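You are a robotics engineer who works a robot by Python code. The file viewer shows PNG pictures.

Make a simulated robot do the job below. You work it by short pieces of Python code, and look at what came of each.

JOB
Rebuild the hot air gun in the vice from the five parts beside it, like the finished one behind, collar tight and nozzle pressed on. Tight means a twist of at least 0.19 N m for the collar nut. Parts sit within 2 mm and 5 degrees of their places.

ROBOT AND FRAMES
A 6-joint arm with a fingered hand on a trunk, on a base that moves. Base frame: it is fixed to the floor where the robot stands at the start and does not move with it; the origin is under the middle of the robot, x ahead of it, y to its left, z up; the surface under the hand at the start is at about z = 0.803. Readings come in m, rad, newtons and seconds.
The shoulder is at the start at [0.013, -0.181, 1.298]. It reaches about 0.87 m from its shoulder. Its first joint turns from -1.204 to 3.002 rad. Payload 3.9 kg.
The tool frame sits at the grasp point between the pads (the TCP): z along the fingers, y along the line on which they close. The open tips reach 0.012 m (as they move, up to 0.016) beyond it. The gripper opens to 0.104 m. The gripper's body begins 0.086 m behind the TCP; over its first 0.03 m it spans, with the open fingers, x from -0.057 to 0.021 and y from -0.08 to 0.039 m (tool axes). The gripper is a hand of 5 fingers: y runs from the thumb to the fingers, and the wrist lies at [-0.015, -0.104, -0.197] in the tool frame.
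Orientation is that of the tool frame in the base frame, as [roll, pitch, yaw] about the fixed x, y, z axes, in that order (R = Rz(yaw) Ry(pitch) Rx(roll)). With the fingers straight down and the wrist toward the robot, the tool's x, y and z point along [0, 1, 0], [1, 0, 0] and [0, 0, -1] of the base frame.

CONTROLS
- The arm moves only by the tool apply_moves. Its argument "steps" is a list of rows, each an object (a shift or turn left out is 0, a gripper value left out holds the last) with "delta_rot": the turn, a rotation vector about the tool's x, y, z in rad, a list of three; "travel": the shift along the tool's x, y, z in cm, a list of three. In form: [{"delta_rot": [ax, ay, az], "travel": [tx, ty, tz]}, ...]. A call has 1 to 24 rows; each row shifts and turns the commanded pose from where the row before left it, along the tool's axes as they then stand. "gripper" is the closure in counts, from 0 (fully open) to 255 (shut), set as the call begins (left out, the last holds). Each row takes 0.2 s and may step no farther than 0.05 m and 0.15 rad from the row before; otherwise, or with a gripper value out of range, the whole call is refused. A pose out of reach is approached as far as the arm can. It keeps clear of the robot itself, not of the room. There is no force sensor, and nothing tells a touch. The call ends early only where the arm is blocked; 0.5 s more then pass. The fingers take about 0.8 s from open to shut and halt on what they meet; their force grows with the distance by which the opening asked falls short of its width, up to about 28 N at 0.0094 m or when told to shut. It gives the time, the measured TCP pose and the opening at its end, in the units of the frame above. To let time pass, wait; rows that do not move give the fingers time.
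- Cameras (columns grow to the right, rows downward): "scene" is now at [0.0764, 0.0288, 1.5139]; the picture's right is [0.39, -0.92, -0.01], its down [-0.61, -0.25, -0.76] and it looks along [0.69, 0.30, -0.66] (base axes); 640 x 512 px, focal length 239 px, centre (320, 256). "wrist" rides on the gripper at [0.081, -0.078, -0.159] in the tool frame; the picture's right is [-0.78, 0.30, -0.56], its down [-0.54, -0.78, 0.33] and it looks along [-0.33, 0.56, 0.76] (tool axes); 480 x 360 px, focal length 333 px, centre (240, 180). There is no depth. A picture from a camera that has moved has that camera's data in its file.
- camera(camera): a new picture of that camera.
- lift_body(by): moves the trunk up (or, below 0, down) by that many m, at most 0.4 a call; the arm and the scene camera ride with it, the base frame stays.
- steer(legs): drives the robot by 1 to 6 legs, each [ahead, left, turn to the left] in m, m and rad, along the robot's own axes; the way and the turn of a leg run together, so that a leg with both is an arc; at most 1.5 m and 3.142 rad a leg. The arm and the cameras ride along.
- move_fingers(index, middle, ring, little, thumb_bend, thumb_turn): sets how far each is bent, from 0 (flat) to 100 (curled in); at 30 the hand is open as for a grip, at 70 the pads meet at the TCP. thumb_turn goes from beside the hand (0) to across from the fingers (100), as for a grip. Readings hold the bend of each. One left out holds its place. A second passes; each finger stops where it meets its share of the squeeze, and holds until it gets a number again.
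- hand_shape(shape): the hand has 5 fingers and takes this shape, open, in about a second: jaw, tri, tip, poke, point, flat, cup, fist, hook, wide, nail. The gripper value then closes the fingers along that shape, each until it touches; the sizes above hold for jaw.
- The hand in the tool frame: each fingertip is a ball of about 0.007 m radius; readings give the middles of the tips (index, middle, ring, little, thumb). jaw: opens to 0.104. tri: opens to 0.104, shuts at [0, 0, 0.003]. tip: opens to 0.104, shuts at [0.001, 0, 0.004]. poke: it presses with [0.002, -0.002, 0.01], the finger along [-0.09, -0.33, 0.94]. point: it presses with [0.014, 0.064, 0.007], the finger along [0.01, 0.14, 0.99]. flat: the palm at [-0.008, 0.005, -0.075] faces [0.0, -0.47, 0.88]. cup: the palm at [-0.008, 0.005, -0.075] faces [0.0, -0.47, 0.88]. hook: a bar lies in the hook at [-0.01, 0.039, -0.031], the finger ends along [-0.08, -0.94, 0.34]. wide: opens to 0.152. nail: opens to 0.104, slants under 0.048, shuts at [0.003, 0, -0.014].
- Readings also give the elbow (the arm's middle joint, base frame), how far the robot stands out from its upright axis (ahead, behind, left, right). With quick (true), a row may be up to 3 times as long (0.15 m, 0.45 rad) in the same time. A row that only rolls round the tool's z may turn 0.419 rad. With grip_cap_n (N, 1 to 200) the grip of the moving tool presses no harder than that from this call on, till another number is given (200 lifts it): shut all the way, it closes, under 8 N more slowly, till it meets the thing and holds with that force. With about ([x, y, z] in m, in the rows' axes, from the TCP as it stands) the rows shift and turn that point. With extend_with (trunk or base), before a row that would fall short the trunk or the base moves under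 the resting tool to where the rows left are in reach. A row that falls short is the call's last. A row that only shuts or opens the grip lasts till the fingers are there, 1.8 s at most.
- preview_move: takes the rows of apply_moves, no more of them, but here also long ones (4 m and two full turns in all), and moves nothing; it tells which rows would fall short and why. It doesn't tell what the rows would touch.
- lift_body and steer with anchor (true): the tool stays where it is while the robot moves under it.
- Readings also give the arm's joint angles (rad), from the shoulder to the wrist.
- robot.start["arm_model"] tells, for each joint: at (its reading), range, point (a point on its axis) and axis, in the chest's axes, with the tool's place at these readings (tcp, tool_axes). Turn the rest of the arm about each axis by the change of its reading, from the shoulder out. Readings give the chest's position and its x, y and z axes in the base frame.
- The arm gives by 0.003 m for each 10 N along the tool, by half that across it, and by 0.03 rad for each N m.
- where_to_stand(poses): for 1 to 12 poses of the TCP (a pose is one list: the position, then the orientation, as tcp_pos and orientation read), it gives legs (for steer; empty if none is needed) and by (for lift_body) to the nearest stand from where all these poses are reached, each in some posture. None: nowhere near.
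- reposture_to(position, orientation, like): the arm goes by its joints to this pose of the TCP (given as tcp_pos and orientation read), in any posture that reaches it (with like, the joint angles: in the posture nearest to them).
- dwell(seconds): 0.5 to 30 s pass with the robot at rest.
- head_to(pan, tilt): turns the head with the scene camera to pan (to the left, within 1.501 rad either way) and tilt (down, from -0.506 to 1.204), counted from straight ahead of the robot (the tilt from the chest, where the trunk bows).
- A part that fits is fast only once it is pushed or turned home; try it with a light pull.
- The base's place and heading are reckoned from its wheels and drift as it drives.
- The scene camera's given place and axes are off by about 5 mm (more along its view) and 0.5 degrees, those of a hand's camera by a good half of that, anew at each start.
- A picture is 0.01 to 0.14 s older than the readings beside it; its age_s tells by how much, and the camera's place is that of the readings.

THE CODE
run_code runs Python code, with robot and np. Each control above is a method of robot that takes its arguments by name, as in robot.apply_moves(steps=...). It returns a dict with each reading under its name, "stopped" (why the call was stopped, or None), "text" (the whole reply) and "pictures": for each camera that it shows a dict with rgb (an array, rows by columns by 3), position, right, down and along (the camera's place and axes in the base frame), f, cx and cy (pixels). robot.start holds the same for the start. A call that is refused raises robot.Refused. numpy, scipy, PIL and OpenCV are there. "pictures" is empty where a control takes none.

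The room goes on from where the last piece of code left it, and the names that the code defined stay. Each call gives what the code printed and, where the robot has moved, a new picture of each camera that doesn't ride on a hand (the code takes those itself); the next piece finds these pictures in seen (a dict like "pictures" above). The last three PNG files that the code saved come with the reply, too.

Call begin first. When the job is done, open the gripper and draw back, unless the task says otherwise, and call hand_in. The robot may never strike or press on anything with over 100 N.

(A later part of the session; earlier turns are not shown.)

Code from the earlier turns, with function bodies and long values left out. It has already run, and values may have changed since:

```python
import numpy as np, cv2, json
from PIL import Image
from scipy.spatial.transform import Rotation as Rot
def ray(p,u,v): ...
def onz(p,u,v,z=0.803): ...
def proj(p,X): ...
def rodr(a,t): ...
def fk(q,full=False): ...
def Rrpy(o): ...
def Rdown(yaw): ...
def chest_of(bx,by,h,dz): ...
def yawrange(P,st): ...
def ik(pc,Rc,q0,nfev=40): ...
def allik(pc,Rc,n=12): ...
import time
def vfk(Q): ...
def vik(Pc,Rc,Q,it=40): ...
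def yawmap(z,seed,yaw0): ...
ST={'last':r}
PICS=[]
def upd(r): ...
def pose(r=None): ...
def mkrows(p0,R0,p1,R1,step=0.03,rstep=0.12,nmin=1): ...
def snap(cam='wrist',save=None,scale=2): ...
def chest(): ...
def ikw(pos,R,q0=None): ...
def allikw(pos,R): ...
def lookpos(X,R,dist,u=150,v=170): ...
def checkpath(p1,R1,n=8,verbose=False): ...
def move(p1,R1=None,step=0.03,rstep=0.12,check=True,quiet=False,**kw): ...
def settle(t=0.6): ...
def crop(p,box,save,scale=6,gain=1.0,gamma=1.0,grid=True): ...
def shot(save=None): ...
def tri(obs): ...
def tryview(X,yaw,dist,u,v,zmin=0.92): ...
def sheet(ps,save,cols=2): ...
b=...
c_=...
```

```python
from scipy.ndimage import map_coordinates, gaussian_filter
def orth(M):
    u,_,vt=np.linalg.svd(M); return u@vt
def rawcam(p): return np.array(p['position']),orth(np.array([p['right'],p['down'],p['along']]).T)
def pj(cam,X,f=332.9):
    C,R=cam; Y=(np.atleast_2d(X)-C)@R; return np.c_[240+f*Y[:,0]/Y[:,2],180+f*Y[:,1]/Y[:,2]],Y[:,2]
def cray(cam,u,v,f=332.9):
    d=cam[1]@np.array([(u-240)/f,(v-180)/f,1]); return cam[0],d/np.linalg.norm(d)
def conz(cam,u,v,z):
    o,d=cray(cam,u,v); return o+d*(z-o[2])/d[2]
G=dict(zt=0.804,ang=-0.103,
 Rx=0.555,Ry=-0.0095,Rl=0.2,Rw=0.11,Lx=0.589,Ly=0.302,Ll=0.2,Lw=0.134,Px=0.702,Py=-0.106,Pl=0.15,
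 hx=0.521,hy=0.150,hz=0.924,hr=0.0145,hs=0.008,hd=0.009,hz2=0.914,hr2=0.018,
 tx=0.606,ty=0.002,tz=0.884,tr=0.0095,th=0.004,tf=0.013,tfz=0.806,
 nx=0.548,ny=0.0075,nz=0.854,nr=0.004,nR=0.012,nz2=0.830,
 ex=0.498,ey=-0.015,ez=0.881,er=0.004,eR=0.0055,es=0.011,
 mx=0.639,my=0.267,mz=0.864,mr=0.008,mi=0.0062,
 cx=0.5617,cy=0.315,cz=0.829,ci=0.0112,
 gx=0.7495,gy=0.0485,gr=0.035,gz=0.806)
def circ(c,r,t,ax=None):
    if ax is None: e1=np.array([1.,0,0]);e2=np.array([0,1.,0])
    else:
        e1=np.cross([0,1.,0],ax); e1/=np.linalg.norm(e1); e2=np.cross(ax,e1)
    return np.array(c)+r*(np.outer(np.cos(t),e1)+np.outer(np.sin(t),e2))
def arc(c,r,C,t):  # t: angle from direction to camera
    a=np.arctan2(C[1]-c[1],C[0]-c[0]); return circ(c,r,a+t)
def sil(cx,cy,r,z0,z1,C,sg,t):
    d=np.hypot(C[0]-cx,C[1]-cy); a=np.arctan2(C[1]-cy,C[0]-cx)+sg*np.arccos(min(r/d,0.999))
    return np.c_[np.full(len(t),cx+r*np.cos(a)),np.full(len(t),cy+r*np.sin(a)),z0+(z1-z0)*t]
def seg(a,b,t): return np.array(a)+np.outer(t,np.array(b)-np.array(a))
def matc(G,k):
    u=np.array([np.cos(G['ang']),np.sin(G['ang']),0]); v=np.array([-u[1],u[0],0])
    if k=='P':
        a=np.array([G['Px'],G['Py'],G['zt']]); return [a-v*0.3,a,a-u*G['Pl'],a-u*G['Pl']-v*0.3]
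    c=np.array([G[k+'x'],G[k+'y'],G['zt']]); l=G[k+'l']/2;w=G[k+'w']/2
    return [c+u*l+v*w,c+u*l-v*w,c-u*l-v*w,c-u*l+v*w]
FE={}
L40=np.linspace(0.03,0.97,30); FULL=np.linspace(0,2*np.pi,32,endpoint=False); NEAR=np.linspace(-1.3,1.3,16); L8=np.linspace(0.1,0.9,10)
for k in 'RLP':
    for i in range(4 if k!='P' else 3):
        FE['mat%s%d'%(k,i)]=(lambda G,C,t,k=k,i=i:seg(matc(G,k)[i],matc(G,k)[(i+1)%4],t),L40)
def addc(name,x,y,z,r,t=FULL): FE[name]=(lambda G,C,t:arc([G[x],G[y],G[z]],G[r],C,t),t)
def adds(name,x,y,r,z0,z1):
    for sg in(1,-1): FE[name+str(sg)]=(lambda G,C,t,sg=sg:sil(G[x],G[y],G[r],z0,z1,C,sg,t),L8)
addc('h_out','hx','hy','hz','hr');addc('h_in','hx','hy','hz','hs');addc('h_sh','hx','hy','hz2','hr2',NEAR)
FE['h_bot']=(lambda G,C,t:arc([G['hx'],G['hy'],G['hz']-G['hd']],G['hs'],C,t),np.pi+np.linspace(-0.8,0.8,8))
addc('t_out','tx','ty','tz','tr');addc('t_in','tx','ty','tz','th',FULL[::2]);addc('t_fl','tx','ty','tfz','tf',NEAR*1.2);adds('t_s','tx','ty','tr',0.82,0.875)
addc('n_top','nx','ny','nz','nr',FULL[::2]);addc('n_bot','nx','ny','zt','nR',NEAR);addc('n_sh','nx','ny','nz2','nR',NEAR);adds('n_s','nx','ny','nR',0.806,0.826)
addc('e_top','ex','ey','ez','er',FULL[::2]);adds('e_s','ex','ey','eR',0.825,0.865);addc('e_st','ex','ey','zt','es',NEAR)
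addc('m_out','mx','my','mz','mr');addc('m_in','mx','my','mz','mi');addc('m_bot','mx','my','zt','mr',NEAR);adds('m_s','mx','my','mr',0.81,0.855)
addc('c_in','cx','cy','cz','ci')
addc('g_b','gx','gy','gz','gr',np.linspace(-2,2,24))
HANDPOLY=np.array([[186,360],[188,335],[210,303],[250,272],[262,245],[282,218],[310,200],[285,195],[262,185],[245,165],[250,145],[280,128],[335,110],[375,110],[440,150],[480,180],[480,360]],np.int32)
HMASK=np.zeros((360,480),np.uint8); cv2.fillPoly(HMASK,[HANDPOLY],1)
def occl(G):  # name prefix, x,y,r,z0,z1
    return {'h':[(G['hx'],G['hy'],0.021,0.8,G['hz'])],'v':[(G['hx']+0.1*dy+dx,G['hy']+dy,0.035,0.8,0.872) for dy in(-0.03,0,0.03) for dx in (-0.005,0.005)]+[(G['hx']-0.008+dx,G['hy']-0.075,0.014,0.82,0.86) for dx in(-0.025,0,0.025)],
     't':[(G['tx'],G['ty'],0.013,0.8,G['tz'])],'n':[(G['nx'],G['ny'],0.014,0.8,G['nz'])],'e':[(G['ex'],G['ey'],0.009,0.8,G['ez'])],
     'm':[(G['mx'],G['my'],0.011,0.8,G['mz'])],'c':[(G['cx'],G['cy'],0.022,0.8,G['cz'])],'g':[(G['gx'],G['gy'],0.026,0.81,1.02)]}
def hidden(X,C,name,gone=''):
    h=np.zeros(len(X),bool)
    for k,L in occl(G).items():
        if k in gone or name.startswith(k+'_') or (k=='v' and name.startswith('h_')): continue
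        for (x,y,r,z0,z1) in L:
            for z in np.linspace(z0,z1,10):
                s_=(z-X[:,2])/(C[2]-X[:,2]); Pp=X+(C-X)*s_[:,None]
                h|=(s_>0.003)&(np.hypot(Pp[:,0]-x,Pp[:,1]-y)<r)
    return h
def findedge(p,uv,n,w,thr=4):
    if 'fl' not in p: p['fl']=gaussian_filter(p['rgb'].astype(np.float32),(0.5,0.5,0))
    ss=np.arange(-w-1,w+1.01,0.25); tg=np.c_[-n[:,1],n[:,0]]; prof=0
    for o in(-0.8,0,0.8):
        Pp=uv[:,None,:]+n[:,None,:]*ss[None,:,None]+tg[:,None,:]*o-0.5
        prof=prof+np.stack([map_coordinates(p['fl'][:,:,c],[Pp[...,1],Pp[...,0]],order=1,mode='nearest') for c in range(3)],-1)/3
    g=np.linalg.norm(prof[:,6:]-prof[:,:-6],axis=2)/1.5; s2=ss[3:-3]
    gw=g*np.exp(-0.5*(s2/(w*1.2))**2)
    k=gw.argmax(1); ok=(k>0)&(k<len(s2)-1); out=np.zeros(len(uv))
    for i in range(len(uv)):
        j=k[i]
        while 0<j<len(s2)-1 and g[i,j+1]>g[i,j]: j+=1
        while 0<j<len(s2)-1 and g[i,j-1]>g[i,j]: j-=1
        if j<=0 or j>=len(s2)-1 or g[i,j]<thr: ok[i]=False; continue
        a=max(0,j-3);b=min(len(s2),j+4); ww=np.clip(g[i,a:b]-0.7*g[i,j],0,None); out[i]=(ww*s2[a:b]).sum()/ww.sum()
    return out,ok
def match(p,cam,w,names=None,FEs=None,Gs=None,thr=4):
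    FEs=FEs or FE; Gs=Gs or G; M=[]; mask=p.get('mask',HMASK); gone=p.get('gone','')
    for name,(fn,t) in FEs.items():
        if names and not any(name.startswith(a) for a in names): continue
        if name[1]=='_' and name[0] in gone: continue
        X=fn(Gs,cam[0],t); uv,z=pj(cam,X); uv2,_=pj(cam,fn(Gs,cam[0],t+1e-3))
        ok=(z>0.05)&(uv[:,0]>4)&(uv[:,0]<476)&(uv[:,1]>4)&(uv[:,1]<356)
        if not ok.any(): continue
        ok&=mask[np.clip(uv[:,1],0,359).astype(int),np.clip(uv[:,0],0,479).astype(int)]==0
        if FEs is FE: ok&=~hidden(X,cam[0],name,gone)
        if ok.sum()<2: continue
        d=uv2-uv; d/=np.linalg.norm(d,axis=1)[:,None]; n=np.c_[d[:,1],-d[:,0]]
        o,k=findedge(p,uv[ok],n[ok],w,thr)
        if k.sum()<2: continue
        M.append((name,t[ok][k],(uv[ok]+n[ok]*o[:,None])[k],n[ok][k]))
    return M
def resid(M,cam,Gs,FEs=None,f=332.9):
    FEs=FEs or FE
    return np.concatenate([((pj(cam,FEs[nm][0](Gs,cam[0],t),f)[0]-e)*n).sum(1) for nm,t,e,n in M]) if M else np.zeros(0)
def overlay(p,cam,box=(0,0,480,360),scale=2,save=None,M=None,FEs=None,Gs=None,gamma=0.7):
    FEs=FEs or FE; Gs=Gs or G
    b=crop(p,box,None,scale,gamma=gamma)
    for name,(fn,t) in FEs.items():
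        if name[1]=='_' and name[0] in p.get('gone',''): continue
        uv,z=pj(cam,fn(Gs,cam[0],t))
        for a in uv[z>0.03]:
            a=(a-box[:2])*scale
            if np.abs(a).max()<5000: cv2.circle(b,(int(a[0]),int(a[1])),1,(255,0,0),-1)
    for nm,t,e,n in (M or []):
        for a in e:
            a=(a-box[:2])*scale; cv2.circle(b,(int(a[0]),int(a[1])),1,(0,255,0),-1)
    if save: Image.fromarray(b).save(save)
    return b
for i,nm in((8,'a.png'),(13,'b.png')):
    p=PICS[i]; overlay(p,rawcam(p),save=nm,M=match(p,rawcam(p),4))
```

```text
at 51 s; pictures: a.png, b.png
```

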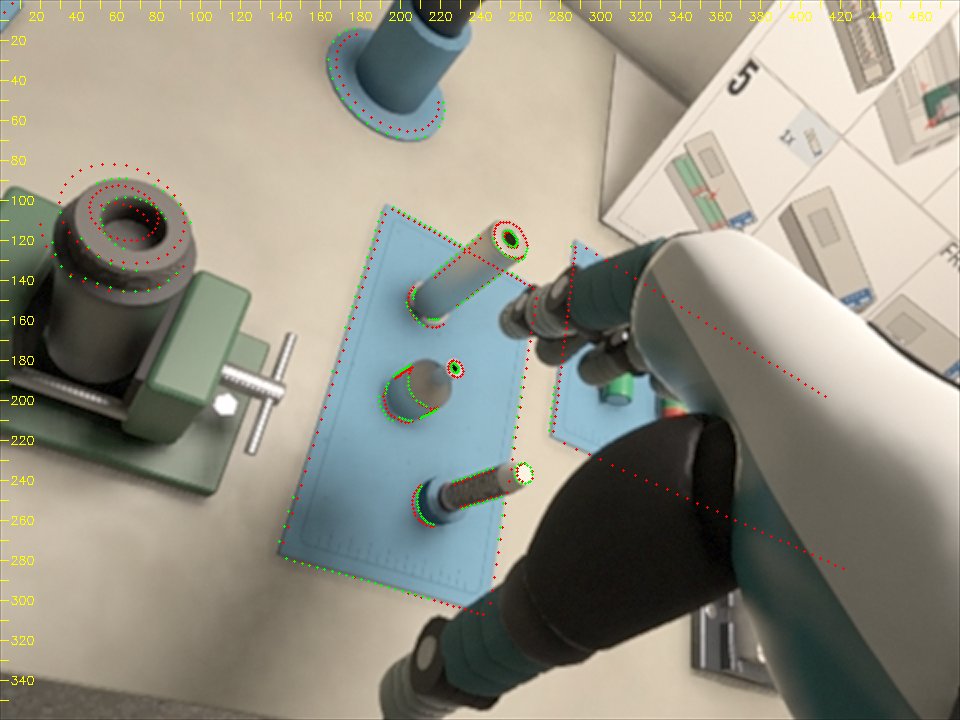

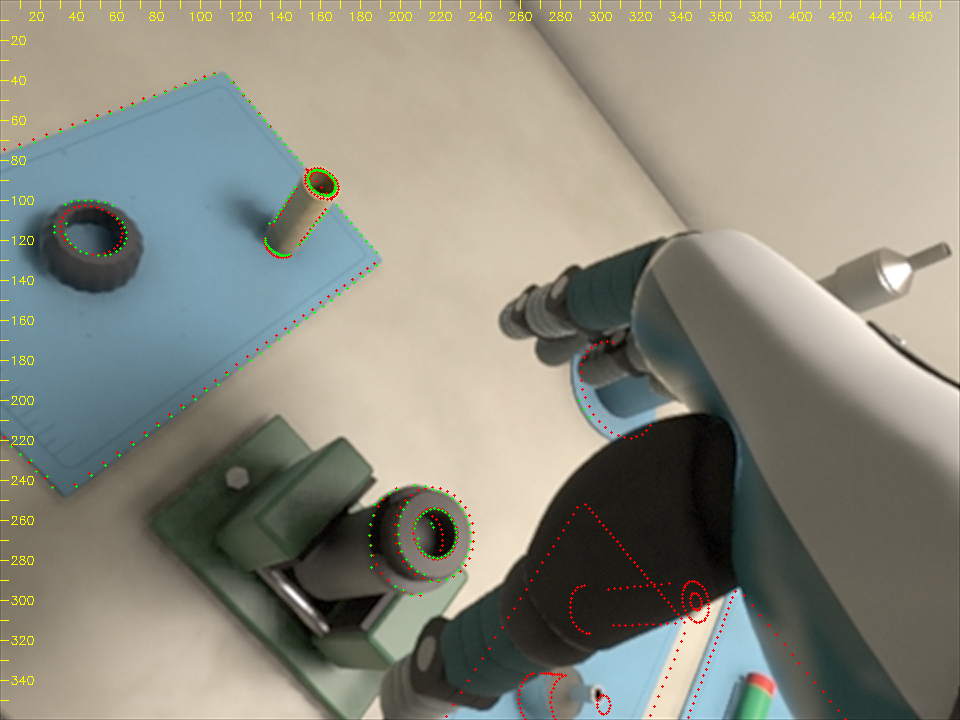

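```python
HE=np.zeros(6)  # correction of given camera pose, in camera axes
def comp(cam,x): return cam[0]+cam[1]@x[:3], cam[1]@Rot.from_rotvec(x[3:]).as_matrix()
def priorcam(p,he=None): return comp(rawcam(p),HE if he is None else he)
SIG=np.array([0.001]*3+[0.003]*3)
def getcam(p): return comp(priorcam(p),p.get('dx',np.zeros(6)))
FOC=[332.9]
def BA(pics,keys,names,ws,sigpx=0.5,fithe=True,verbose=True,gprior=0.01):
    global HE
    G0=dict(G)
    for w in ws:
        Ms=[match(p,getcam(p),w,names) for p in pics]
        for it in range(2):
            nk=len(keys); N=nk+6+6*len(pics); H=np.zeros((N,N)); g=np.zeros(N); allr=[]
            for j,(p,M) in enumerate(zip(pics,Ms)):
                dx=p.setdefault('dx',np.zeros(6)); o=nk+6+6*j
                H[o:o+6,o:o+6]+=np.diag(1/SIG**2); g[o:o+6]+=dx/SIG**2
                if not M: continue
                cam=getcam(p); r0=resid(M,cam,G); allr.append(r0); J=np.zeros((len(r0),N))
                for a,k in enumerate(keys):
                    G2=dict(G);G2[k]+=1e-5; 
                    J[:,a]=(resid(M,cam,G2)-r0)/1e-5
                for a in range(6):
                    e=np.zeros(6);e[a]=1e-5; J[:,o+a]=(resid(M,comp(cam,e),G)-r0)/1e-5
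                if fithe: J[:,nk:nk+6]=J[:,o:o+6]
                c=max(0.4,w/4); wt=1/(1+(r0/c)**2)/sigpx**2/3
                H+=J.T@(J*wt[:,None]); g+=J.T@(wt*r0)
            for a,k in enumerate(keys): H[a,a]+=1/gprior**2; g[a]+=(G[k]-G0[k])/gprior**2
            sh=np.array([0.003]*3+[0.006]*3); H[nk:nk+6,nk:nk+6]+=np.diag(1/sh**2); g[nk:nk+6]+=HE/sh**2*(1 if fithe else 0)
            d=-np.linalg.solve(H,g)
            for a,k in enumerate(keys): G[k]+=d[a]
            HE=HE+d[nk:nk+6]
            for j,p in enumerate(pics): p['dx']=p['dx']+d[nk+6+6*j:nk+12+6*j]
        rr=np.concatenate(allr)
        if verbose: print('w',w,'n',len(rr),'med',np.median(np.abs(rr)).round(3),'HE',(HE*1000).round(1))
    sd=np.sqrt(np.diag(np.linalg.inv(H)))
    if verbose: print({k:(round(G[k],4),round(sd[a]*1000,2)) for a,k in enumerate(keys)}, (sd[nk:nk+6]*1000).round(2))
G['gr']=0.039
SP=[p for p in PICS if p['id'] not in(4,5,3)]
t=time.time()
BA(SP,['zt','ang','Rx','Ry','Rl','Rw','Lx','Ly','Ll','Lw','Px','Py','Pl','gx','gy','gr'],['mat','g_'],[6,4,2.5])
print(time.time()-t)
for p in SP: print(p['id'],(p['dx']*1000).round(1))
def tri2(obs):
    A=np.zeros((3,3));b=np.zeros(3)
    for p,u,v in obs:
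        o,d=cray(getcam(p),u,v); M=np.eye(3)-np.outer(d,d); A+=M;b+=M@o
    X=np.linalg.solve(A,b); return X.round(4),[(pj(getcam(p),X)[0][0]-[u,v]).round(1).tolist() for p,u,v in obs]
print('handle top',tri2([(PICS[9],183,193),(PICS[10],170,187),(PICS[11],168,171),(PICS[12],171,160),(PICS[8],67,112),(PICS[13],216,266),(PICS[14],141,264),(PICS[15],194,227),(PICS[16],193,227)]))
```

```text
w 6 n 1654 med 0.125 HE [ 1.7 -2.  -4.1 -7.1 -4.9 -0.8]
w 4 n 1704 med 0.073 HE [ 0.7 -1.8 -4.9 -6.7 -4.1 -0.1]
w 2.5 n 1693 med 0.06 HE [-0.2 -1.7 -5.3 -5.9 -4.  -0.7]
{'zt': (np.float64(0.8063), np.float64(0.91)), 'ang': (np.float64(-0.1014), np.float64(3.49)), 'Rx': (np.float64(0.5534), np.float64(0.89)), 'Ry': (np.float64(-0.0048), np.float64(0.83)), 'Rl': (np.float64(0.2013), np.float64(0.69)), 'Rw': (np.float64(0.1109), np.float64(0.42)), 'Lx': (np.float64(0.5848), np.float64(0.87)), 'Ly': (np.float64(0.3017), np.float64(0.88)), 'Ll': (np.float64(0.2008), np.float64(0.65)), 'Lw': (np.float64(0.1357), np.float64(0.44)), 'Px': (np.float64(0.7004), np.float64(1.45)), 'Py': (np.float64(-0.0998), np.float64(1.29)), 'Pl': (np.float64(0.1515), np.float64(0.7)), 'gx': (np.float64(0.7449), np.float64(1.34)), 'gy': (np.float64(0.0514), np.float64(1.17)), 'gr': (np.float64(0.0402), np.float64(0.2))} [0.97 0.87 1.09 2.34 1.94 2.82]
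2.4517295360565186
0 [-0.  -0.1  0.3  1.3  0.2 -0.3]
1 [-0.2  0.1  0.1 -0.3 -0.4  0.3]
2 [-0.6 -0.1  0.3  0.1 -0.6  0.6]
6 [ 0.2 -0.  -0.3 -0.3 -0.9  0.4]
7 [-0.5 -0.1  0.2  1.3  0.5  0.5]
8 [-0.  -0.1  0.7 -0.6  0.9  1.4]
9 [ 0.1  0.3  0.1 -0.9  0.5 -0.7]
10 [ 0.3  0.1 -0.4  0.1  0.6  0.2]
11 [ 0.2 -0.5 -0.  -0.2  1.  -0.9]
12 [-0.6  0.2 -0.2 -1.8 -3.  -2. ]
13 [ 0.7  0.5 -0.4  0.5  0.8 -1.1]
14 [-0.1 -0.  -0.4 -0.3  0.   0.8]
15 [ 0.4 -0.4 -1.3  1.6  0.4  0.6]
16 [ 0.1 -0.2  0.8 -1.   0.6 -0.2]
17 [-0.1  0.5  0.3 -1.  -0.9 -0.1]
18 [ 0.2 -0.4 -0.3  0.2 -0.7  0.5]
handle top (array([0.5199, 0.1508, 0.9236]), [[0.6, 5.1], [1.4, 1.0], [-0.2, 0.7], [0.8, 0.1], [-0.9, -0.7], [0.6, -1.2], [1.2, -1.3], [-1.6, -0.0], [1.0, -0.4]])
at 51 s; pictures: none, as the robot has not moved
```

```python
def T(obs): 
    X,e=tri2(obs); print(X,e); return X
G['cx'],G['cy'],G['cz']=T([(PICS[17],132,186),(PICS[18],142,210),(PICS[13],47,114),(PICS[14],72,108),(PICS[11],120,40),(PICS[16],185,107)])
G['mx'],G['my'],G['mz']=T([(PICS[17],261,238),(PICS[18],272,192),(PICS[13],161,91),(PICS[14],173,118),(PICS[11],220,66),(PICS[15],92,66),(PICS[9],18,18)])
G['tx'],G['ty'],G['tz']=T([(PICS[6],320/2,202/2),(PICS[2],423/2,381/2),(PICS[7],132,83),(PICS[8],255,119)])
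G['nx'],G['ny'],G['nz']=T([(PICS[6],268/2,353/2),(PICS[2],367/2,483/2),(PICS[7],149,170),(PICS[8],227,184)])
G['ex'],G['ey'],G['ez']=T([(PICS[6],337/2,467/2),(PICS[2],405/2,579/2),(PICS[7],218,206),(PICS[8],262,237)])
G.update(hx=0.5199,hy=0.1508,hz=0.9236,hr=0.0135,hs=0.0075,hz2=0.9136,hr2=0.017,tfz=0.808,nz2=0.832)
BA(SP,list(G.keys()),None,[3,2,1.5,1.2,1.0])
for p in SP: print(p['id'],(p['dx']*1000).round(1))
def ov(i,box,scale,save): 
    p=PICS[i]; return overlay(p,getcam(p),box,scale,save,M=match(p,getcam(p),1.0))
ov(8,(10,70,290,280),4,'a.png'); ov(18,(90,160,300,260),5,'b.png');ov(11,(110,130,210,230),8,'c.png');
```

```text
[0.5592 0.3164 0.8284] [[1.0, -1.0], [-2.4, 0.6], [-0.1, 2.2], [2.4, 1.0], [-0.7, -1.1], [0.8, -0.5]]
[0.6367 0.2689 0.8656] [[0.7, -1.4], [-0.1, 0.7], [-0.2, 0.5], [0.2, 0.1], [0.7, -0.1], [-0.6, 0.2], [0.6, 0.7]]
[0.6054 0.0052 0.8854] [[0.3, -0.3], [-0.3, 0.1], [0.5, -0.4], [-0.3, 0.2]]
[0.5476 0.01   0.8535] [[0.1, -0.1], [0.3, -0.0], [-0.0, 0.4], [-0.2, -0.1]]
[ 0.4973 -0.0138  0.8798] [[0.0, 0.2], [0.2, 0.2], [0.3, 0.0], [-0.6, -0.5]]
w 3 n 4723 med 0.182 HE [-2.  -0.7 -4.  -4.8 -3.3 -0.8]
w 2 n 4740 med 0.138 HE [-2.  -0.8 -4.1 -4.4 -3.2 -0.8]
w 1.5 n 4713 med 0.124 HE [-2.  -0.8 -4.1 -4.2 -3.1 -0.8]
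w 1.2 n 4589 med 0.12 HE [-2.  -0.8 -4.1 -4.  -3.1 -0.7]
w 1.0 n 4540 med 0.11 HE [-2.  -0.7 -4.1 -3.9 -3.2 -0.7]
{'zt': (np.float64(0.804), np.float64(2.21)), 'ang': (np.float64(-0.1004), np.float64(3.19)), 'Rx': (np.float64(0.5538), np.float64(0.78)), 'Ry': (np.float64(-0.0043), np.float64(0.75)), 'Rl': (np.float64(0.2015), np.float64(0.64)), 'Rw': (np.float64(0.111), np.float64(0.39)), 'Lx': (np.float64(0.5848), np.float64(0.81)), 'Ly': (np.float64(0.3025), np.float64(0.78)), 'Ll': (np.float64(0.2013), np.float64(0.61)), 'Lw': (np.float64(0.136), np.float64(0.43)), 'Px': (np.float64(0.7012), np.float64(1.31)), 'Py': (np.float64(-0.0993), np.float64(1.19)), 'Pl': (np.float64(0.1518), np.float64(0.65)), 'hx': (np.float64(0.5186), np.float64(0.49)), 'hy': (np.float64(0.1507), np.float64(0.49)), 'hz': (np.float64(0.9232), np.float64(2.15)), 'hr': (np.float64(0.0136), np.float64(0.05)), 'hs': (np.float64(0.0079), np.float64(0.04)), 'hd': (np.float64(0.0127), np.float64(0.2)), 'hz2': (np.float64(0.9112), np.float64(2.19)), 'hr2': (np.float64(0.0179), np.float64(0.12)), 'tx': (np.float64(0.6048), np.float64(0.87)), 'ty': (np.float64(0.006), np.float64(0.81)), 'tz': (np.float64(0.8842), np.float64(2.21)), 'tr': (np.float64(0.0101), np.float64(0.11)), 'th': (np.float64(0.0043), np.float64(0.12)), 'tf': (np.float64(0.0099), np.float64(0.31)), 'tfz': (np.float64(0.801), np.float64(2.35)), 'nx': (np.float64(0.5482), np.float64(0.73)), 'ny': (np.float64(0.0095), np.float64(0.71)), 'nz': (np.float64(0.8503), np.float64(2.21)), 'nr': (np.float64(0.0022), np.float64(0.12)), 'nR': (np.float64(0.013), np.float64(0.1)), 'nz2': (np.float64(0.8283), np.float64(2.22)), 'ex': (np.float64(0.4975), np.float64(0.74)), 'ey': (np.float64(-0.014), np.float64(0.75)), 'ez': (np.float64(0.877), np.float64(2.21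)), 'er': (np.float64(0.0046), np.float64(0.11)), 'eR': (np.float64(0.0066), np.float64(0.09)), 'es': (np.float64(0.0114), np.float64(0.25)), 'mx': (np.float64(0.6359), np.float64(0.83)), 'my': (np.float64(0.2693), np.float64(0.79)), 'mz': (np.float64(0.8647), np.float64(2.17)), 'mr': (np.float64(0.0068), np.float64(0.06)), 'mi': (np.float64(0.0068), np.float64(0.06)), 'cx': (np.float64(0.5591), np.float64(0.8)), 'cy': (np.float64(0.3159), np.float64(0.77)), 'cz': (np.float64(0.8288), np.float64(2.22)), 'ci': (np.float64(0.0112), np.float64(0.07)), 'gx': (np.float64(0.7454), np.float64(1.31)), 'gy': (np.float64(0.052), np.float64(1.08)), 'gr': (np.float64(0.0402), np.float64(0.21)), 'gz': (np.float64(0.8037), np.float64(2.39))} [1.26 0.85 1.7  2.04 1.57 2.53]
0 [-0.  -0.1  0.   1.3  0.3 -0.8]
1 [-0.3  0.4 -0.3  0.1 -0.1  0.2]
2 [-0.9 -0.3  0.3 -0.4 -0.3  0.1]
6 [ 0.3  0.2  0.   0.4 -1.3  0.2]
7 [-0.6  0.   0.3  0.9  0.2  0.4]
8 [-0.3 -0.2  1.  -1.1  1.2  1.4]
9 [-0.   0.6  0.3 -0.7  0.2  0.5]
10 [ 0.5 -0.1 -0.2 -0.2  0.4  0.1]
11 [ 0.  -0.8  0.  -0.7  1.8 -1.4]
12 [-0.8  0.1 -0.4 -2.5 -1.7 -2.7]
13 [ 0.8  0.2 -0.3 -0.4  0.1 -0.6]
14 [ 0.3  0.4 -0.4  0.6 -0.9  1.1]
15 [ 0.1 -0.2 -1.4  2.   0.7  0.7]
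16 [ 0.5 -0.2  0.8 -0.9  0.2 -0.9]
17 [ 0.   0.3  0.4 -0.4 -0.4  0.5]
18 [ 0.3 -0.5 -0.6  0.7 -1.2  0.8]
at 51 s; pictures: a.png, b.png, c.png
```

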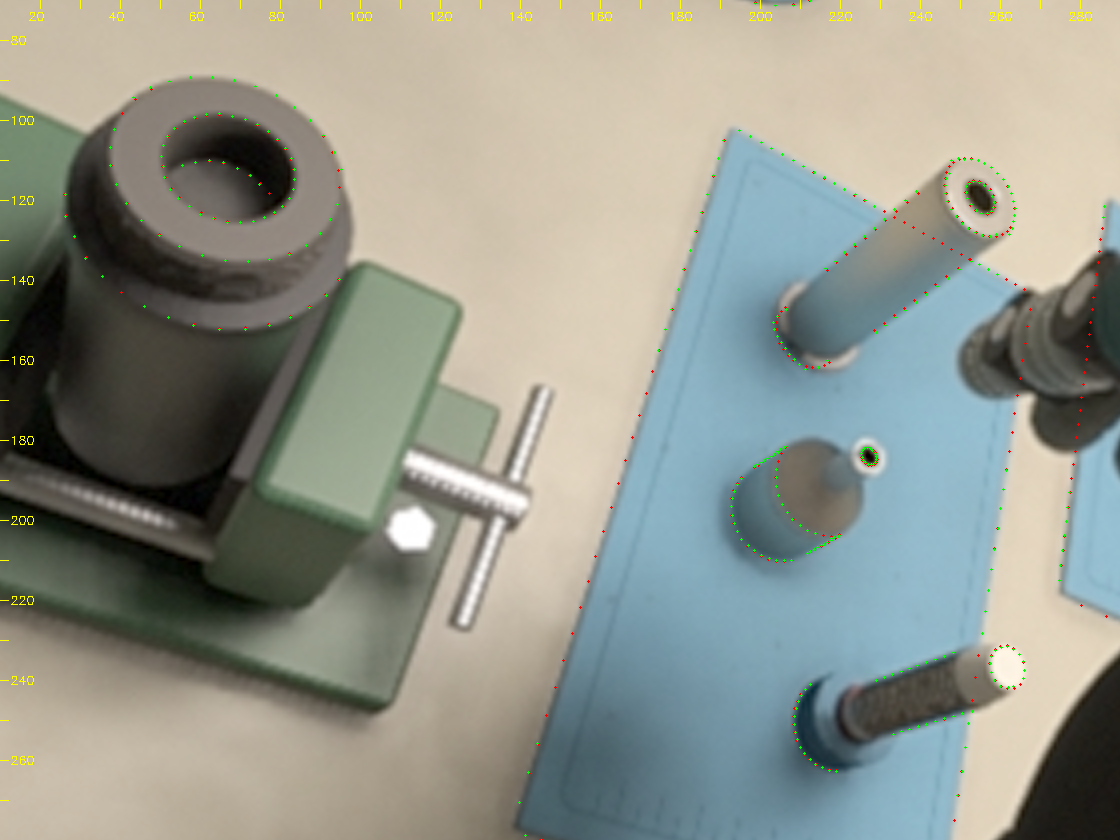

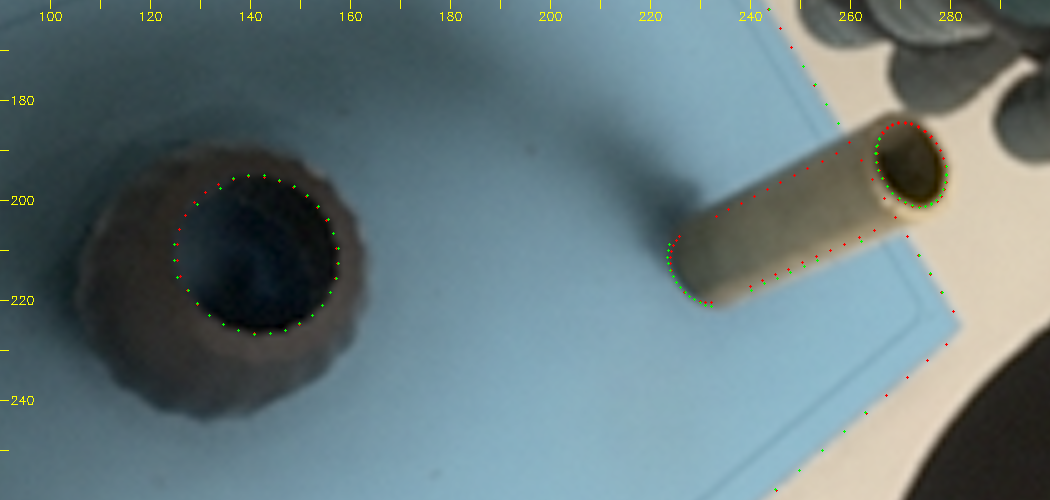

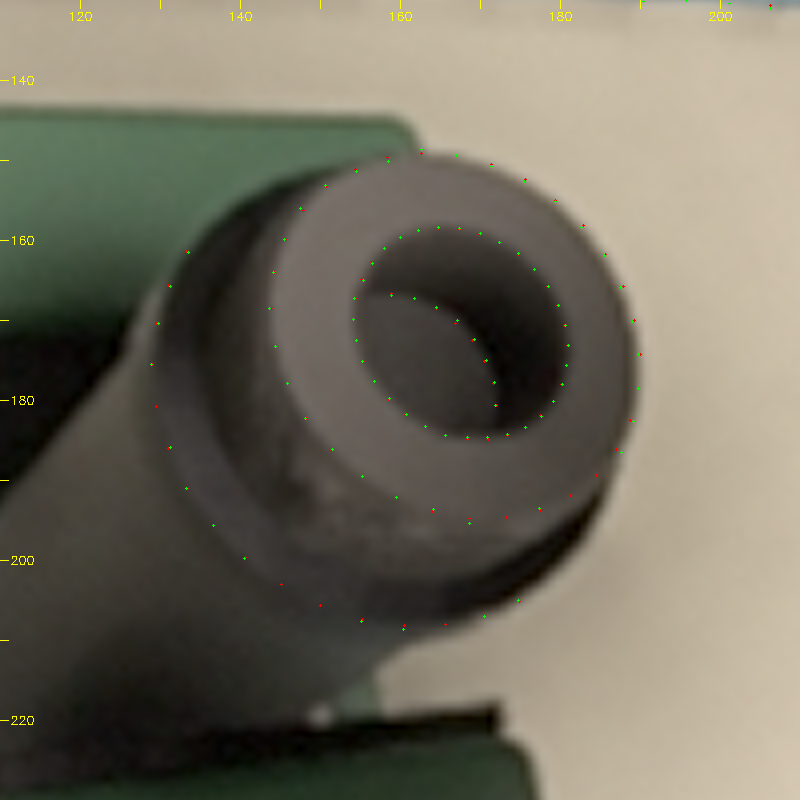

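```python
G.update(mr=0.0084,mi=0.0068,nr=0.004,tf=0.0125,tfz=0.806)
for k in ('n_top',): FE.pop(k)
addc('n_in','nx','ny','nz','nr',FULL[::2]); G['nr']=0.0022
BA(SP,list(G.keys()),None,[1.0,0.8,0.8],verbose=False)
print({k:round(float(v),4) for k,v in G.items()})
def rel(P_,R_,cam): return R_.T@(cam[0]-P_), R_.T@cam[1]
A=[rel(p['tcp'],p['R'],getcam(p)) for p in SP]
CP=np.mean([a[0] for a in A],0); CR=orth(np.mean([a[1] for a in A],0)); print(CP,CR)
def tcpof(cam):
    R_=cam[1]@CR.T; return cam[0]-R_@CP,R_
for p in SP:
    P_,R_=tcpof(getcam(p))
    out=[p['id'],((P_-p['tcp'])*1000).round(1),(Rot.from_matrix(R_@p['R'].T).as_rotvec()*1000).round(1)]
    if 'cmd' in p: out+=['cmd',((P_-p['cmd'][0])*1000).round(1),(Rot.from_matrix(R_@p['cmd'][1].T).as_rotvec()*1000).round(1)]
    print(*out)
def drawtips(p,box,scale,save,gamma=0.6):
    b=crop(p,box,None,scale,gamma=gamma)
    uv,z=pj((CP,CR),np.array(p['tips']))
    for a,zz in zip(uv,z):
        a=(a-box[:2])*scale; cv2.circle(b,(int(a[0]),int(a[1])),int(0.007/zz*332.9*scale),(255,0,0),1)
    Image.fromarray(b).save(save)
drawtips(PICS[14],(170,110,370,360),4,'a.png')
```

```text
{'zt': 0.8034, 'ang': -0.1005, 'Rx': 0.5531, 'Ry': -0.004, 'Rl': 0.2009, 'Rw': 0.1106, 'Lx': 0.584, 'Ly': 0.3021, 'Ll': 0.2007, 'Lw': 0.1357, 'Px': 0.7, 'Py': -0.0986, 'Pl': 0.1513, 'hx': 0.5183, 'hy': 0.1506, 'hz': 0.9221, 'hr': 0.0136, 'hs': 0.0079, 'hd': 0.0127, 'hz2': 0.9102, 'hr2': 0.0179, 'tx': 0.6047, 'ty': 0.0057, 'tz': 0.8827, 'tr': 0.0104, 'th': 0.0043, 'tf': 0.0129, 'tfz': 0.8042, 'nx': 0.5476, 'ny': 0.0098, 'nz': 0.8495, 'nr': 0.0022, 'nR': 0.013, 'nz2': 0.8276, 'ex': 0.497, 'ey': -0.0137, 'ez': 0.8761, 'er': 0.0046, 'eR': 0.0066, 'es': 0.0115, 'mx': 0.6368, 'my': 0.2695, 'mz': 0.8619, 'mr': 0.0087, 'mi': 0.0068, 'cx': 0.5587, 'cy':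 0.3158, 'cz': 0.8276, 'ci': 0.0112, 'gx': 0.7445, 'gy': 0.0522, 'gr': 0.0401, 'gz': 0.8028}
[ 0.08500624 -0.0808927  -0.16084741] [[-0.77746504 -0.53361504 -0.33287099]
 [ 0.29880461 -0.77911814  0.55108142]
 [-0.55341116  0.32898316  0.76518375]]
0 [0.9 1.1 0.5] [ 0.4 -0.4  1.2]
1 [-0.4  0.8 -0.1] [ 1.3 -0.7 -0.4]
2 [-0.2  0.4  0.2] [-0.8 -0.8 -0.3]
6 [-1.8  0.3  1.1] [ 1.9 -1.8  1.9] cmd [ 0.1 -2.1  0.6] [ 0.7  3.5 -0.1]
7 [-0.1 -0.   0.5] [-1.1  2.2 -0.1] cmd [-0.5  0.1  1.5] [ 3.  -1.  -2.1]
8 [ 0.2 -0.1 -0.8] [ 1.8 -1.9 -0. ] cmd [-0.4 -0.6  0.8] [ 3.3  3.5 -4. ]
9 [-0.6 -0.3  0.2] [-0.  -0.9  0.9] cmd [-0.2  0.5  0.5] [ 1.5  4.5 -3.1]
10 [ 0.8 -1.2  0.5] [-1.6 -0.8 -0.6] cmd [ 0.7 -0.8  0.5] [ 0.2  0.3 -2.6]
11 [ 0.2 -1.2 -1.4] [-0.9  0.8 -2.5] cmd [ 0.3 -0.3 -0.9] [ 1.8 -1.6 -3.5]
12 [-0.1  1.1  0.4] [-1.5 -0.2  2.9] cmd [-0.1  2.   0.4] [ 0.1  0.7 -2.1]
13 [-1.7  1.2  0.9] [ 0.4 -0.1 -1.7] cmd [-0.5 -0.1  0.1] [-1.2  2.2  1.3]
14 [ 0.  -0.4 -1.2] [ 2.6  0.3 -1.2] cmd [ 0.7 -1.4  0. ] [-2.7  0.8  0.8]
15 [ 0.  -0.1 -0.2] [-1.2  1.   0.5] cmd [ 0.5 -0.5 -0. ] [-3.2  1.7 -0.5]
16 [0.7 0.9 1. ] [-3.6 -0.7  0.1] cmd [-0.1  0.6  1. ] [-1.8 -0.5 -1.9]
17 [-0.3  0.4 -0.8] [-1.4  1.1  0.6] cmd [ 2.4  0.4 -0.6] [-1.4 -0.1 -2.4]
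18 [ 0.3  0.  -0.7] [ 0.4 -0.5 -1.1] cmd [ 0.6 -0.2 -0.9] [2.8 1.3 2.9]
at 51 s; pictures: a.png
```

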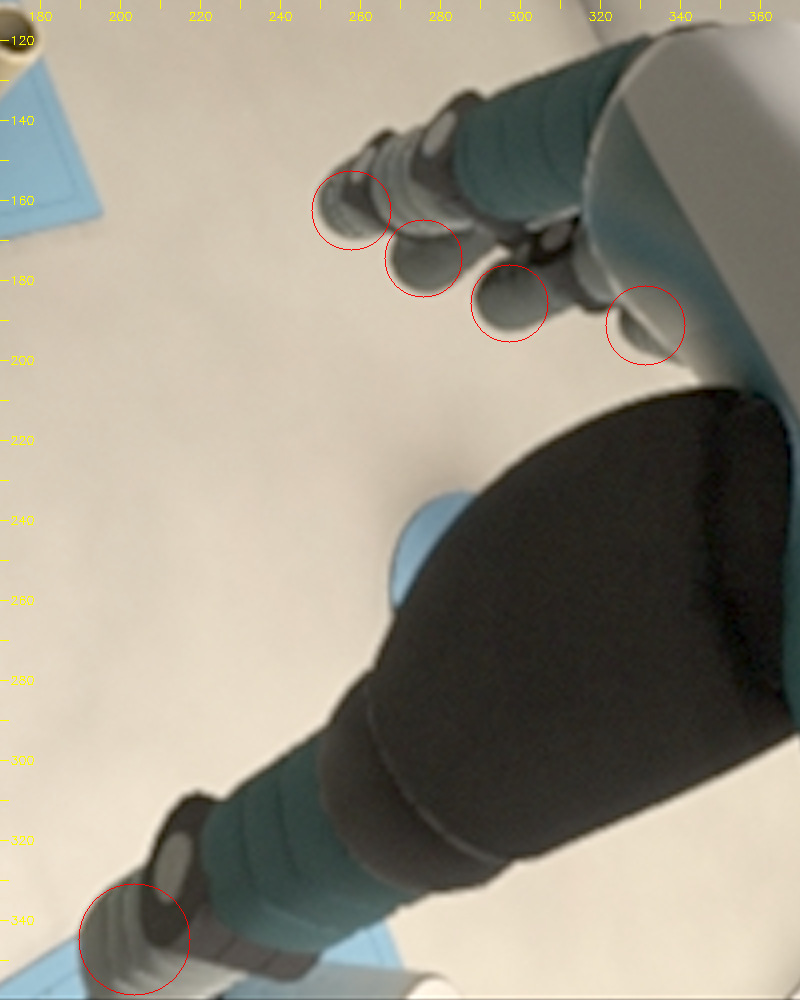

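```python
r=upd(robot.hand_shape(shape='tri')); print(r['bend'],r['fingertips'])
def grip(v,**kw):
    r=upd(robot.apply_moves(steps=[{'travel':[0,0,0]}],gripper=int(v),**kw)); return r
tp=[]
for v in (60,120,150,180,200,220,240,255):
    r=grip(v); r=settle(0.5); print(v,r['opening'],r['bend'],r['fingertips'])
    if v in(150,200,220,255): tp.append(snap())
sheet(tp,'a.png')
r=grip(0)
```

```text
[31.0, 30.0, 94.0, 93.0, 30.0, 97.0] [[0.0082, 0.0583, 0.0029], [-0.0094, 0.0585, 0.0043], [-0.0249, -0.0065, -0.0532], [-0.0354, -0.0088, -0.0567], [0.0008, -0.0591, 0.0017]]
60 0.0778 [40.0, 39.0, 95.0, 96.0, 40.0, 99.0] [[0.0091, 0.0455, 0.0044], [-0.0096, 0.0473, 0.0038], [-0.0252, -0.0069, -0.0553], [-0.0375, -0.0085, -0.0617], [0.0004, -0.0479, 0.0024]]
120 0.0535 [49.0, 49.0, 95.0, 96.0, 50.0, 100.0] [[0.0081, 0.0352, 0.0038], [-0.0101, 0.035, 0.0045], [-0.0252, -0.0069, -0.0553], [-0.0356, -0.0076, -0.0619], [0.0004, -0.0348, 0.0034]]
150 0.0423 [54.0, 54.0, 95.0, 96.0, 53.0, 100.0] [[0.009, 0.0283, 0.0034], [-0.0086, 0.028, 0.0039], [-0.0252, -0.0069, -0.0553], [-0.0356, -0.0076, -0.0619], [-0.0001, -0.0288, 0.0031]]
180 0.0323 [58.0, 58.0, 95.0, 96.0, 57.0, 100.0] [[0.0093, 0.0219, 0.0048], [-0.0086, 0.0229, 0.0039], [-0.0252, -0.0069, -0.0553], [-0.0356, -0.0076, -0.0619], [0.0, -0.0229, 0.0026]]
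200 0.0204 [61.0, 61.0, 95.0, 96.0, 62.0, 100.0] [[0.0082, 0.0183, 0.0046], [-0.0096, 0.0178, 0.0041], [-0.0252, -0.0069, -0.0553], [-0.0361, -0.0073, -0.0608], [0.0, -0.0194, 0.0034]]
220 0.0144 [64.0, 65.0, 95.0, 96.0, 65.0, 100.0] [[0.0089, 0.0138, 0.0042], [-0.0085, 0.0136, 0.0033], [-0.0252, -0.0069, -0.0553], [-0.0371, -0.008, -0.0614], [0.0006, -0.0147, 0.0028]]
240 0.0079 [68.0, 67.0, 95.0, 96.0, 67.0, 100.0] [[0.0082, 0.0093, 0.0043], [-0.0085, 0.0094, 0.0043], [-0.0252, -0.0069, -0.0553], [-0.0371, -0.008, -0.0614], [-0.0001, -0.0113, 0.003]]
255 0.0 [71.0, 75.0, 100.0, 100.0, 77.0, 100.0] [[0.0089, 0.0013, 0.0034], [-0.01, -0.0063, -0.0018], [-0.0242, -0.0083, -0.0619], [-0.0354, -0.009, -0.0683], [0.0013, 0.0082, -0.0032]]
at 71 s; pictures: scene, a.png
```

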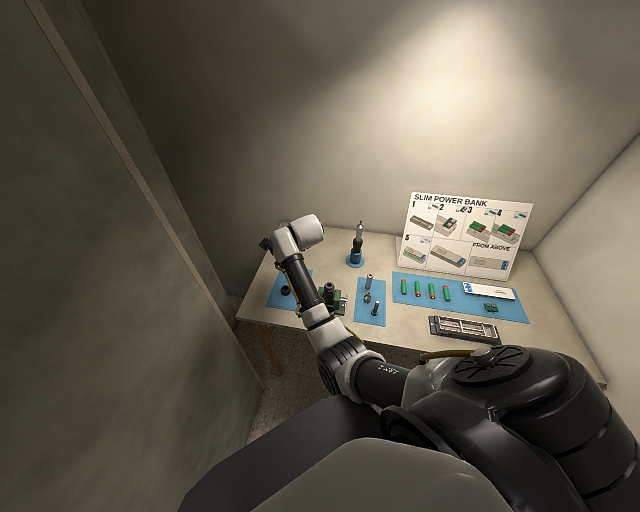

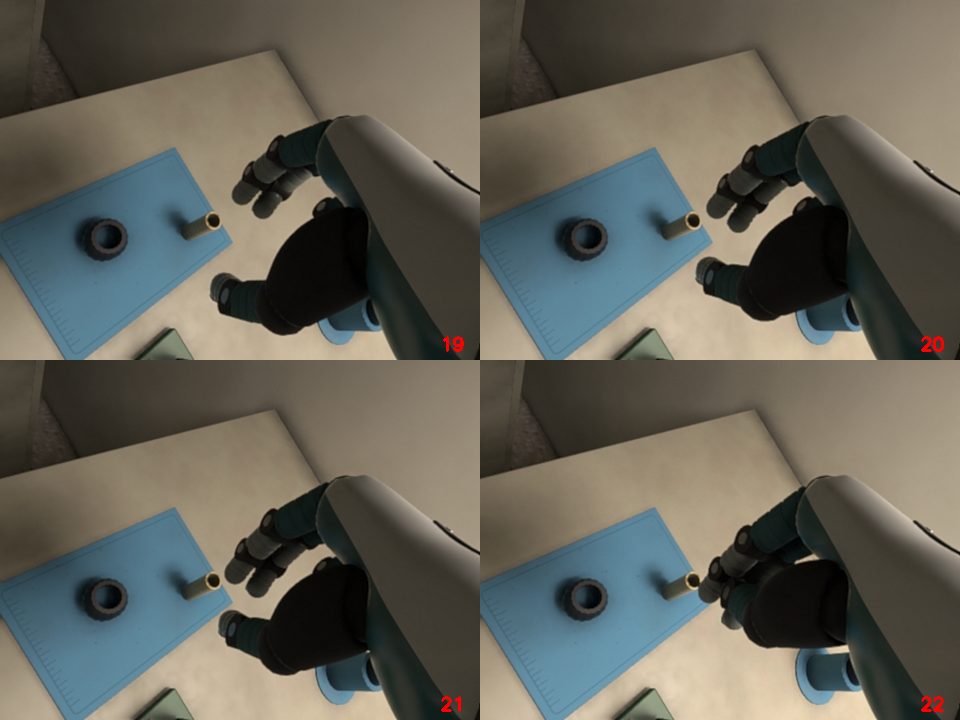

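```python
TRIPOLY=np.array([[200,310],[203,262],[215,235],[220,190],[240,150],[280,125],[335,108],[375,108],[440,150],[480,180],[480,360],[230,360]],np.int32)
TMASK=np.zeros((360,480),np.uint8); cv2.fillPoly(TMASK,[TRIPOLY],1)
ST['gone']=''; ST['mask']=TMASK
def locate(p,ws=(4,2.5,1.5,1.0),names=None):
    p.setdefault('dx',np.zeros(6))
    for w in ws:
        M=match(p,getcam(p),w,names)
        for it in range(2):
            cam=getcam(p); r0=resid(M,cam,G); J=np.zeros((len(r0),6))
            for a in range(6):
                e=np.zeros(6);e[a]=1e-5; J[:,a]=(resid(M,comp(cam,e),G)-r0)/1e-5
            c=max(0.4,w/4); wt=1/(1+(r0/c)**2)/0.5**2/3
            H=J.T@(J*wt[:,None])+np.diag(1/SIG**2); g=J.T@(wt*r0)+p['dx']/SIG**2
            p['dx']=p['dx']-np.linalg.solve(H,g)
    p['fit']=(len(r0),round(float(np.median(np.abs(r0))),2)); p['M']=M
    p['P'],p['RT']=tcpof(getcam(p)); return p['P'],p['RT']
def heldmask(a,b,r):
    m=ST['mask'].copy(); uv,z=pj((CP,CR),seg(a,b,np.linspace(0,1,20)))
    for x,zz in zip(uv,z): cv2.circle(m,(int(x[0]),int(x[1])),int(r/zz*332.9+3),1,-1)
    return m
def look(save=None,mask=None,verbose=True):
    p=shot(save); p['mask']=ST['mask'] if mask is None else mask; p['gone']=ST['gone']
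    P_,R_=locate(p)
    if verbose: print('pic',p['id'],'true',P_.round(4),'-cmd mm',((P_-ST['cmd'][0])*1000).round(1),'rot mrad',(Rot.from_matrix(R_@ST['cmd'][1].T).as_rotvec()*1000).round(1),'fit',p['fit'],'dx',(p['dx']*1000).round(1))
    return p
grip(150)
move([0.54,0.15,0.99],Rdown(1.7),quiet=True)
YH=1.2
move([0.50,-0.01,0.97],Rdown(YH),quiet=True)
def gripat(x,y,z,yaw,oy=0.0): # object axis at tool (0,oy), tips' height z
    R=Rdown(yaw); return np.array([x,y,z])-R@np.array([0,oy,0.0035]),R
Pg,Rg=gripat(G['ex'],G['ey'],G['ez']-0.007,YH,0.0015)
move(Pg+[0,0,0.025],Rg)
p=look(); overlay(p,getcam(p),(60,120,330,340),4,'a.png',M=p['M']);
```

```text
at [ 0.4965 -0.0126  0.8964] err mm [ 0.9  0.6 -1.2] rot err [ 0.0022 -0.0026  0.003 ] q [-0.216, 0.442, 0.0, 1.958, -0.152, -1.422, 1.134] open 0.0432
pic 23 true [ 0.4961 -0.0131  0.8972] -cmd mm [ 0.5  0.1 -0.5] rot mrad [ 2.2 -0.5  1.4] fit (290, 0.12) dx [-0.5  0.1  0.8  0.8 -1.1  0.5]
at 81 s; pictures: scene, a.png
```

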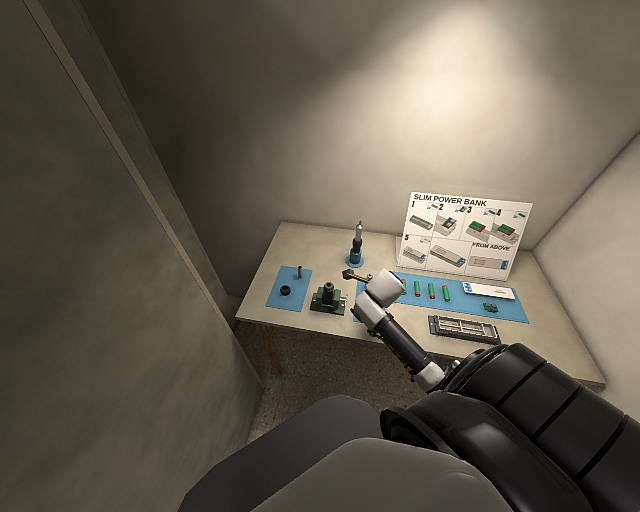

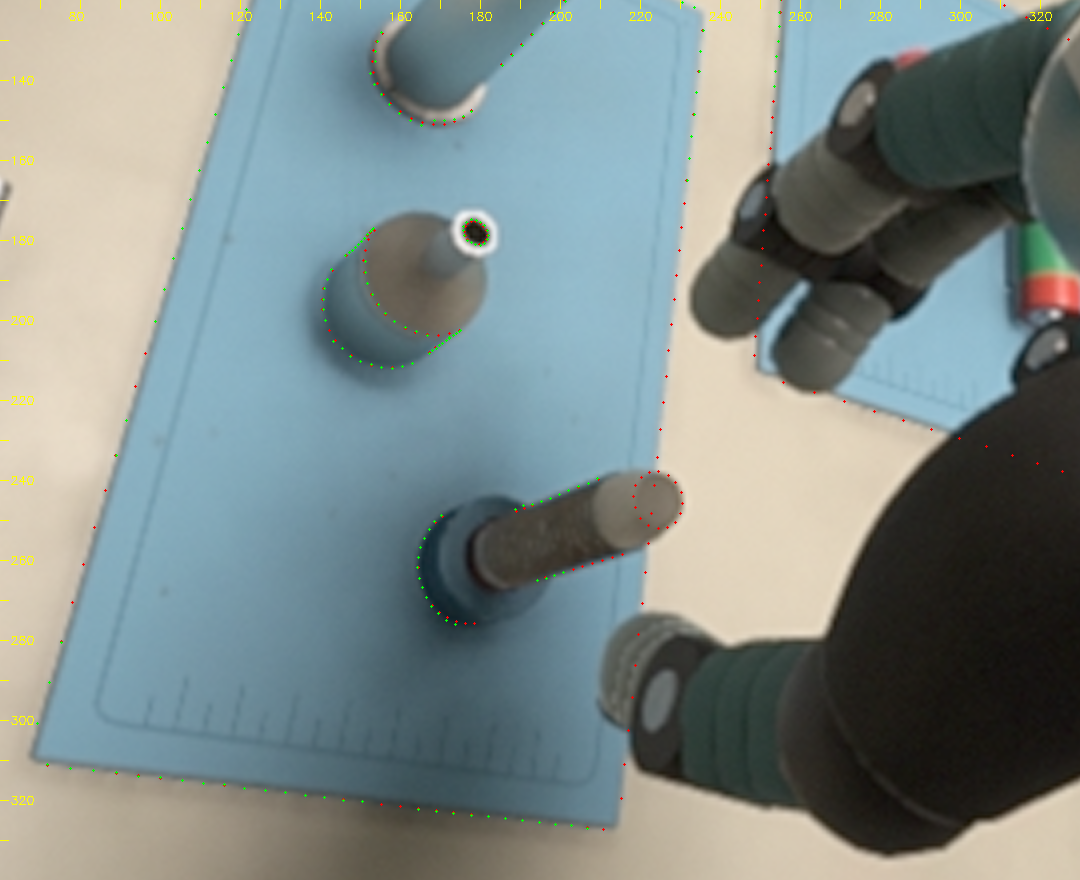

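```python
Pg,Rg=gripat(G['ex'],G['ey'],G['ez']-0.012,YH,0.0015)
move(Pg,Rg,step=0.01)
p=look()
grip(200); p1=look()
crop(p1,(150,170,300,320),'a.png',6,gamma=0.7);
print(ST['last']['fingertips'])
print('heater axis in tool',p1['RT'].T@(np.array([G['ex'],G['ey'],G['ez']-0.012])-p1['P']))
```

```text
at [ 0.4968 -0.0123  0.8672] err mm [ 1.2  0.9 -0.4] rot err [ 0.0022 -0.0026  0.003 ] q [-0.218, 0.396, 0.0, 1.871, -0.194, -1.332, 1.136] open 0.0432
pic 24 true [ 0.4955 -0.013   0.8674] -cmd mm [-0.1  0.2 -0.2] rot mrad [ 2.2 -0.8  0.9] fit (263, 0.14) dx [ 0.3 -0.5  0.1  1.2 -0.4  0.4]
pic 25 true [ 0.4956 -0.0131  0.8674] -cmd mm [-0.1  0.1 -0.2] rot mrad [ 2.  -0.7  0.9] fit (262, 0.15) dx [ 0.4 -0.4  0.1  1.1 -0.4  0.3]
[[0.0084, 0.0184, 0.0036], [-0.0086, 0.0176, 0.0041], [-0.0251, -0.0066, -0.0551], [-0.0361, -0.0081, -0.0624], [-0.0005, -0.0193, 0.0031]]
heater axis in tool [-6.29034516e-05  1.57728217e-03  3.29751393e-03]
at 84 s; pictures: scene, a.png
```

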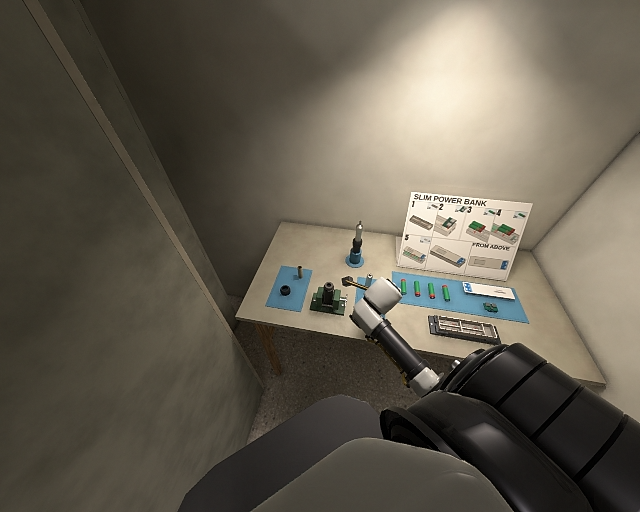

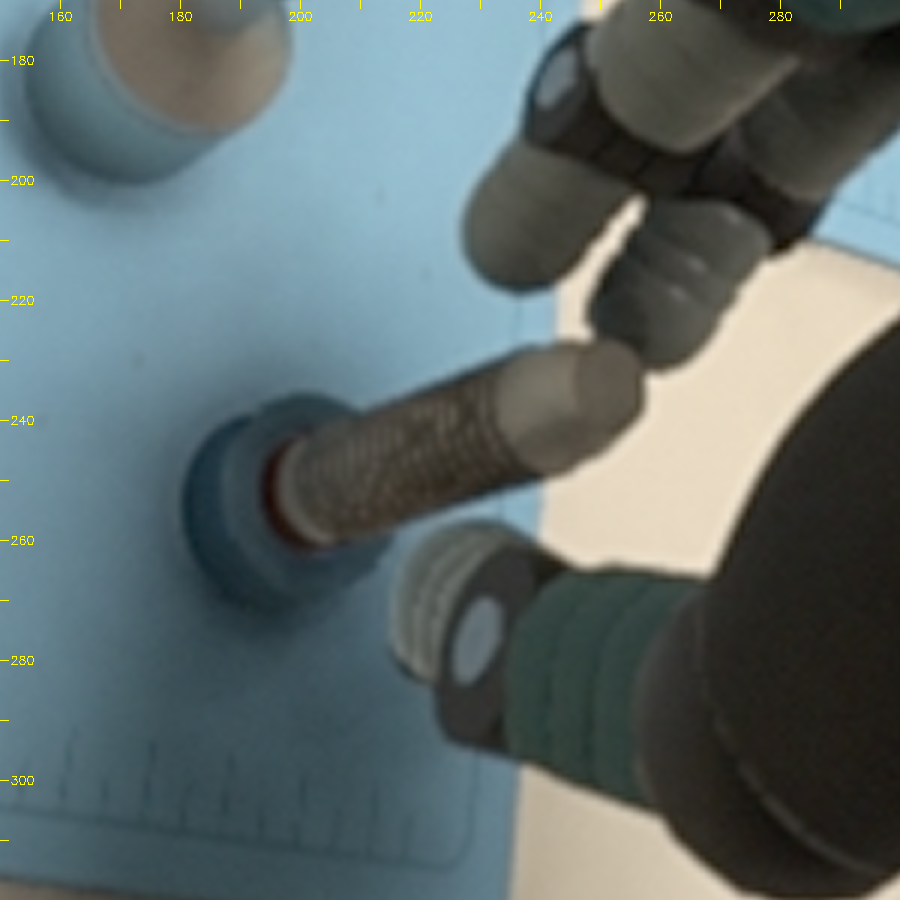

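```python
r=grip(255,grip_cap_n=7); r=settle(0.5); print(r['opening'],r['bend'],r['fingertips'])
p2=look()
overlay(p2,getcam(p2),(150,170,300,320),6,'a.png');
```

```text
0.0063 [68.0, 68.0, 99.0, 100.0, 67.0, 100.0] [[0.0086, 0.0083, 0.0035], [-0.0085, 0.01, 0.004], [-0.0241, -0.0065, -0.0612], [-0.0354, -0.0061, -0.0669], [-0.0005, -0.0113, 0.0031]]
pic 26 true [ 0.4948 -0.0131  0.8675] -cmd mm [-0.8  0.1 -0.1] rot mrad [ 1.2 -0.8  1. ] fit (264, 0.17) dx [ 0.8  0.4 -0.2 -1.1 -0.9  1.3]
at 86 s; pictures: scene, a.png
```

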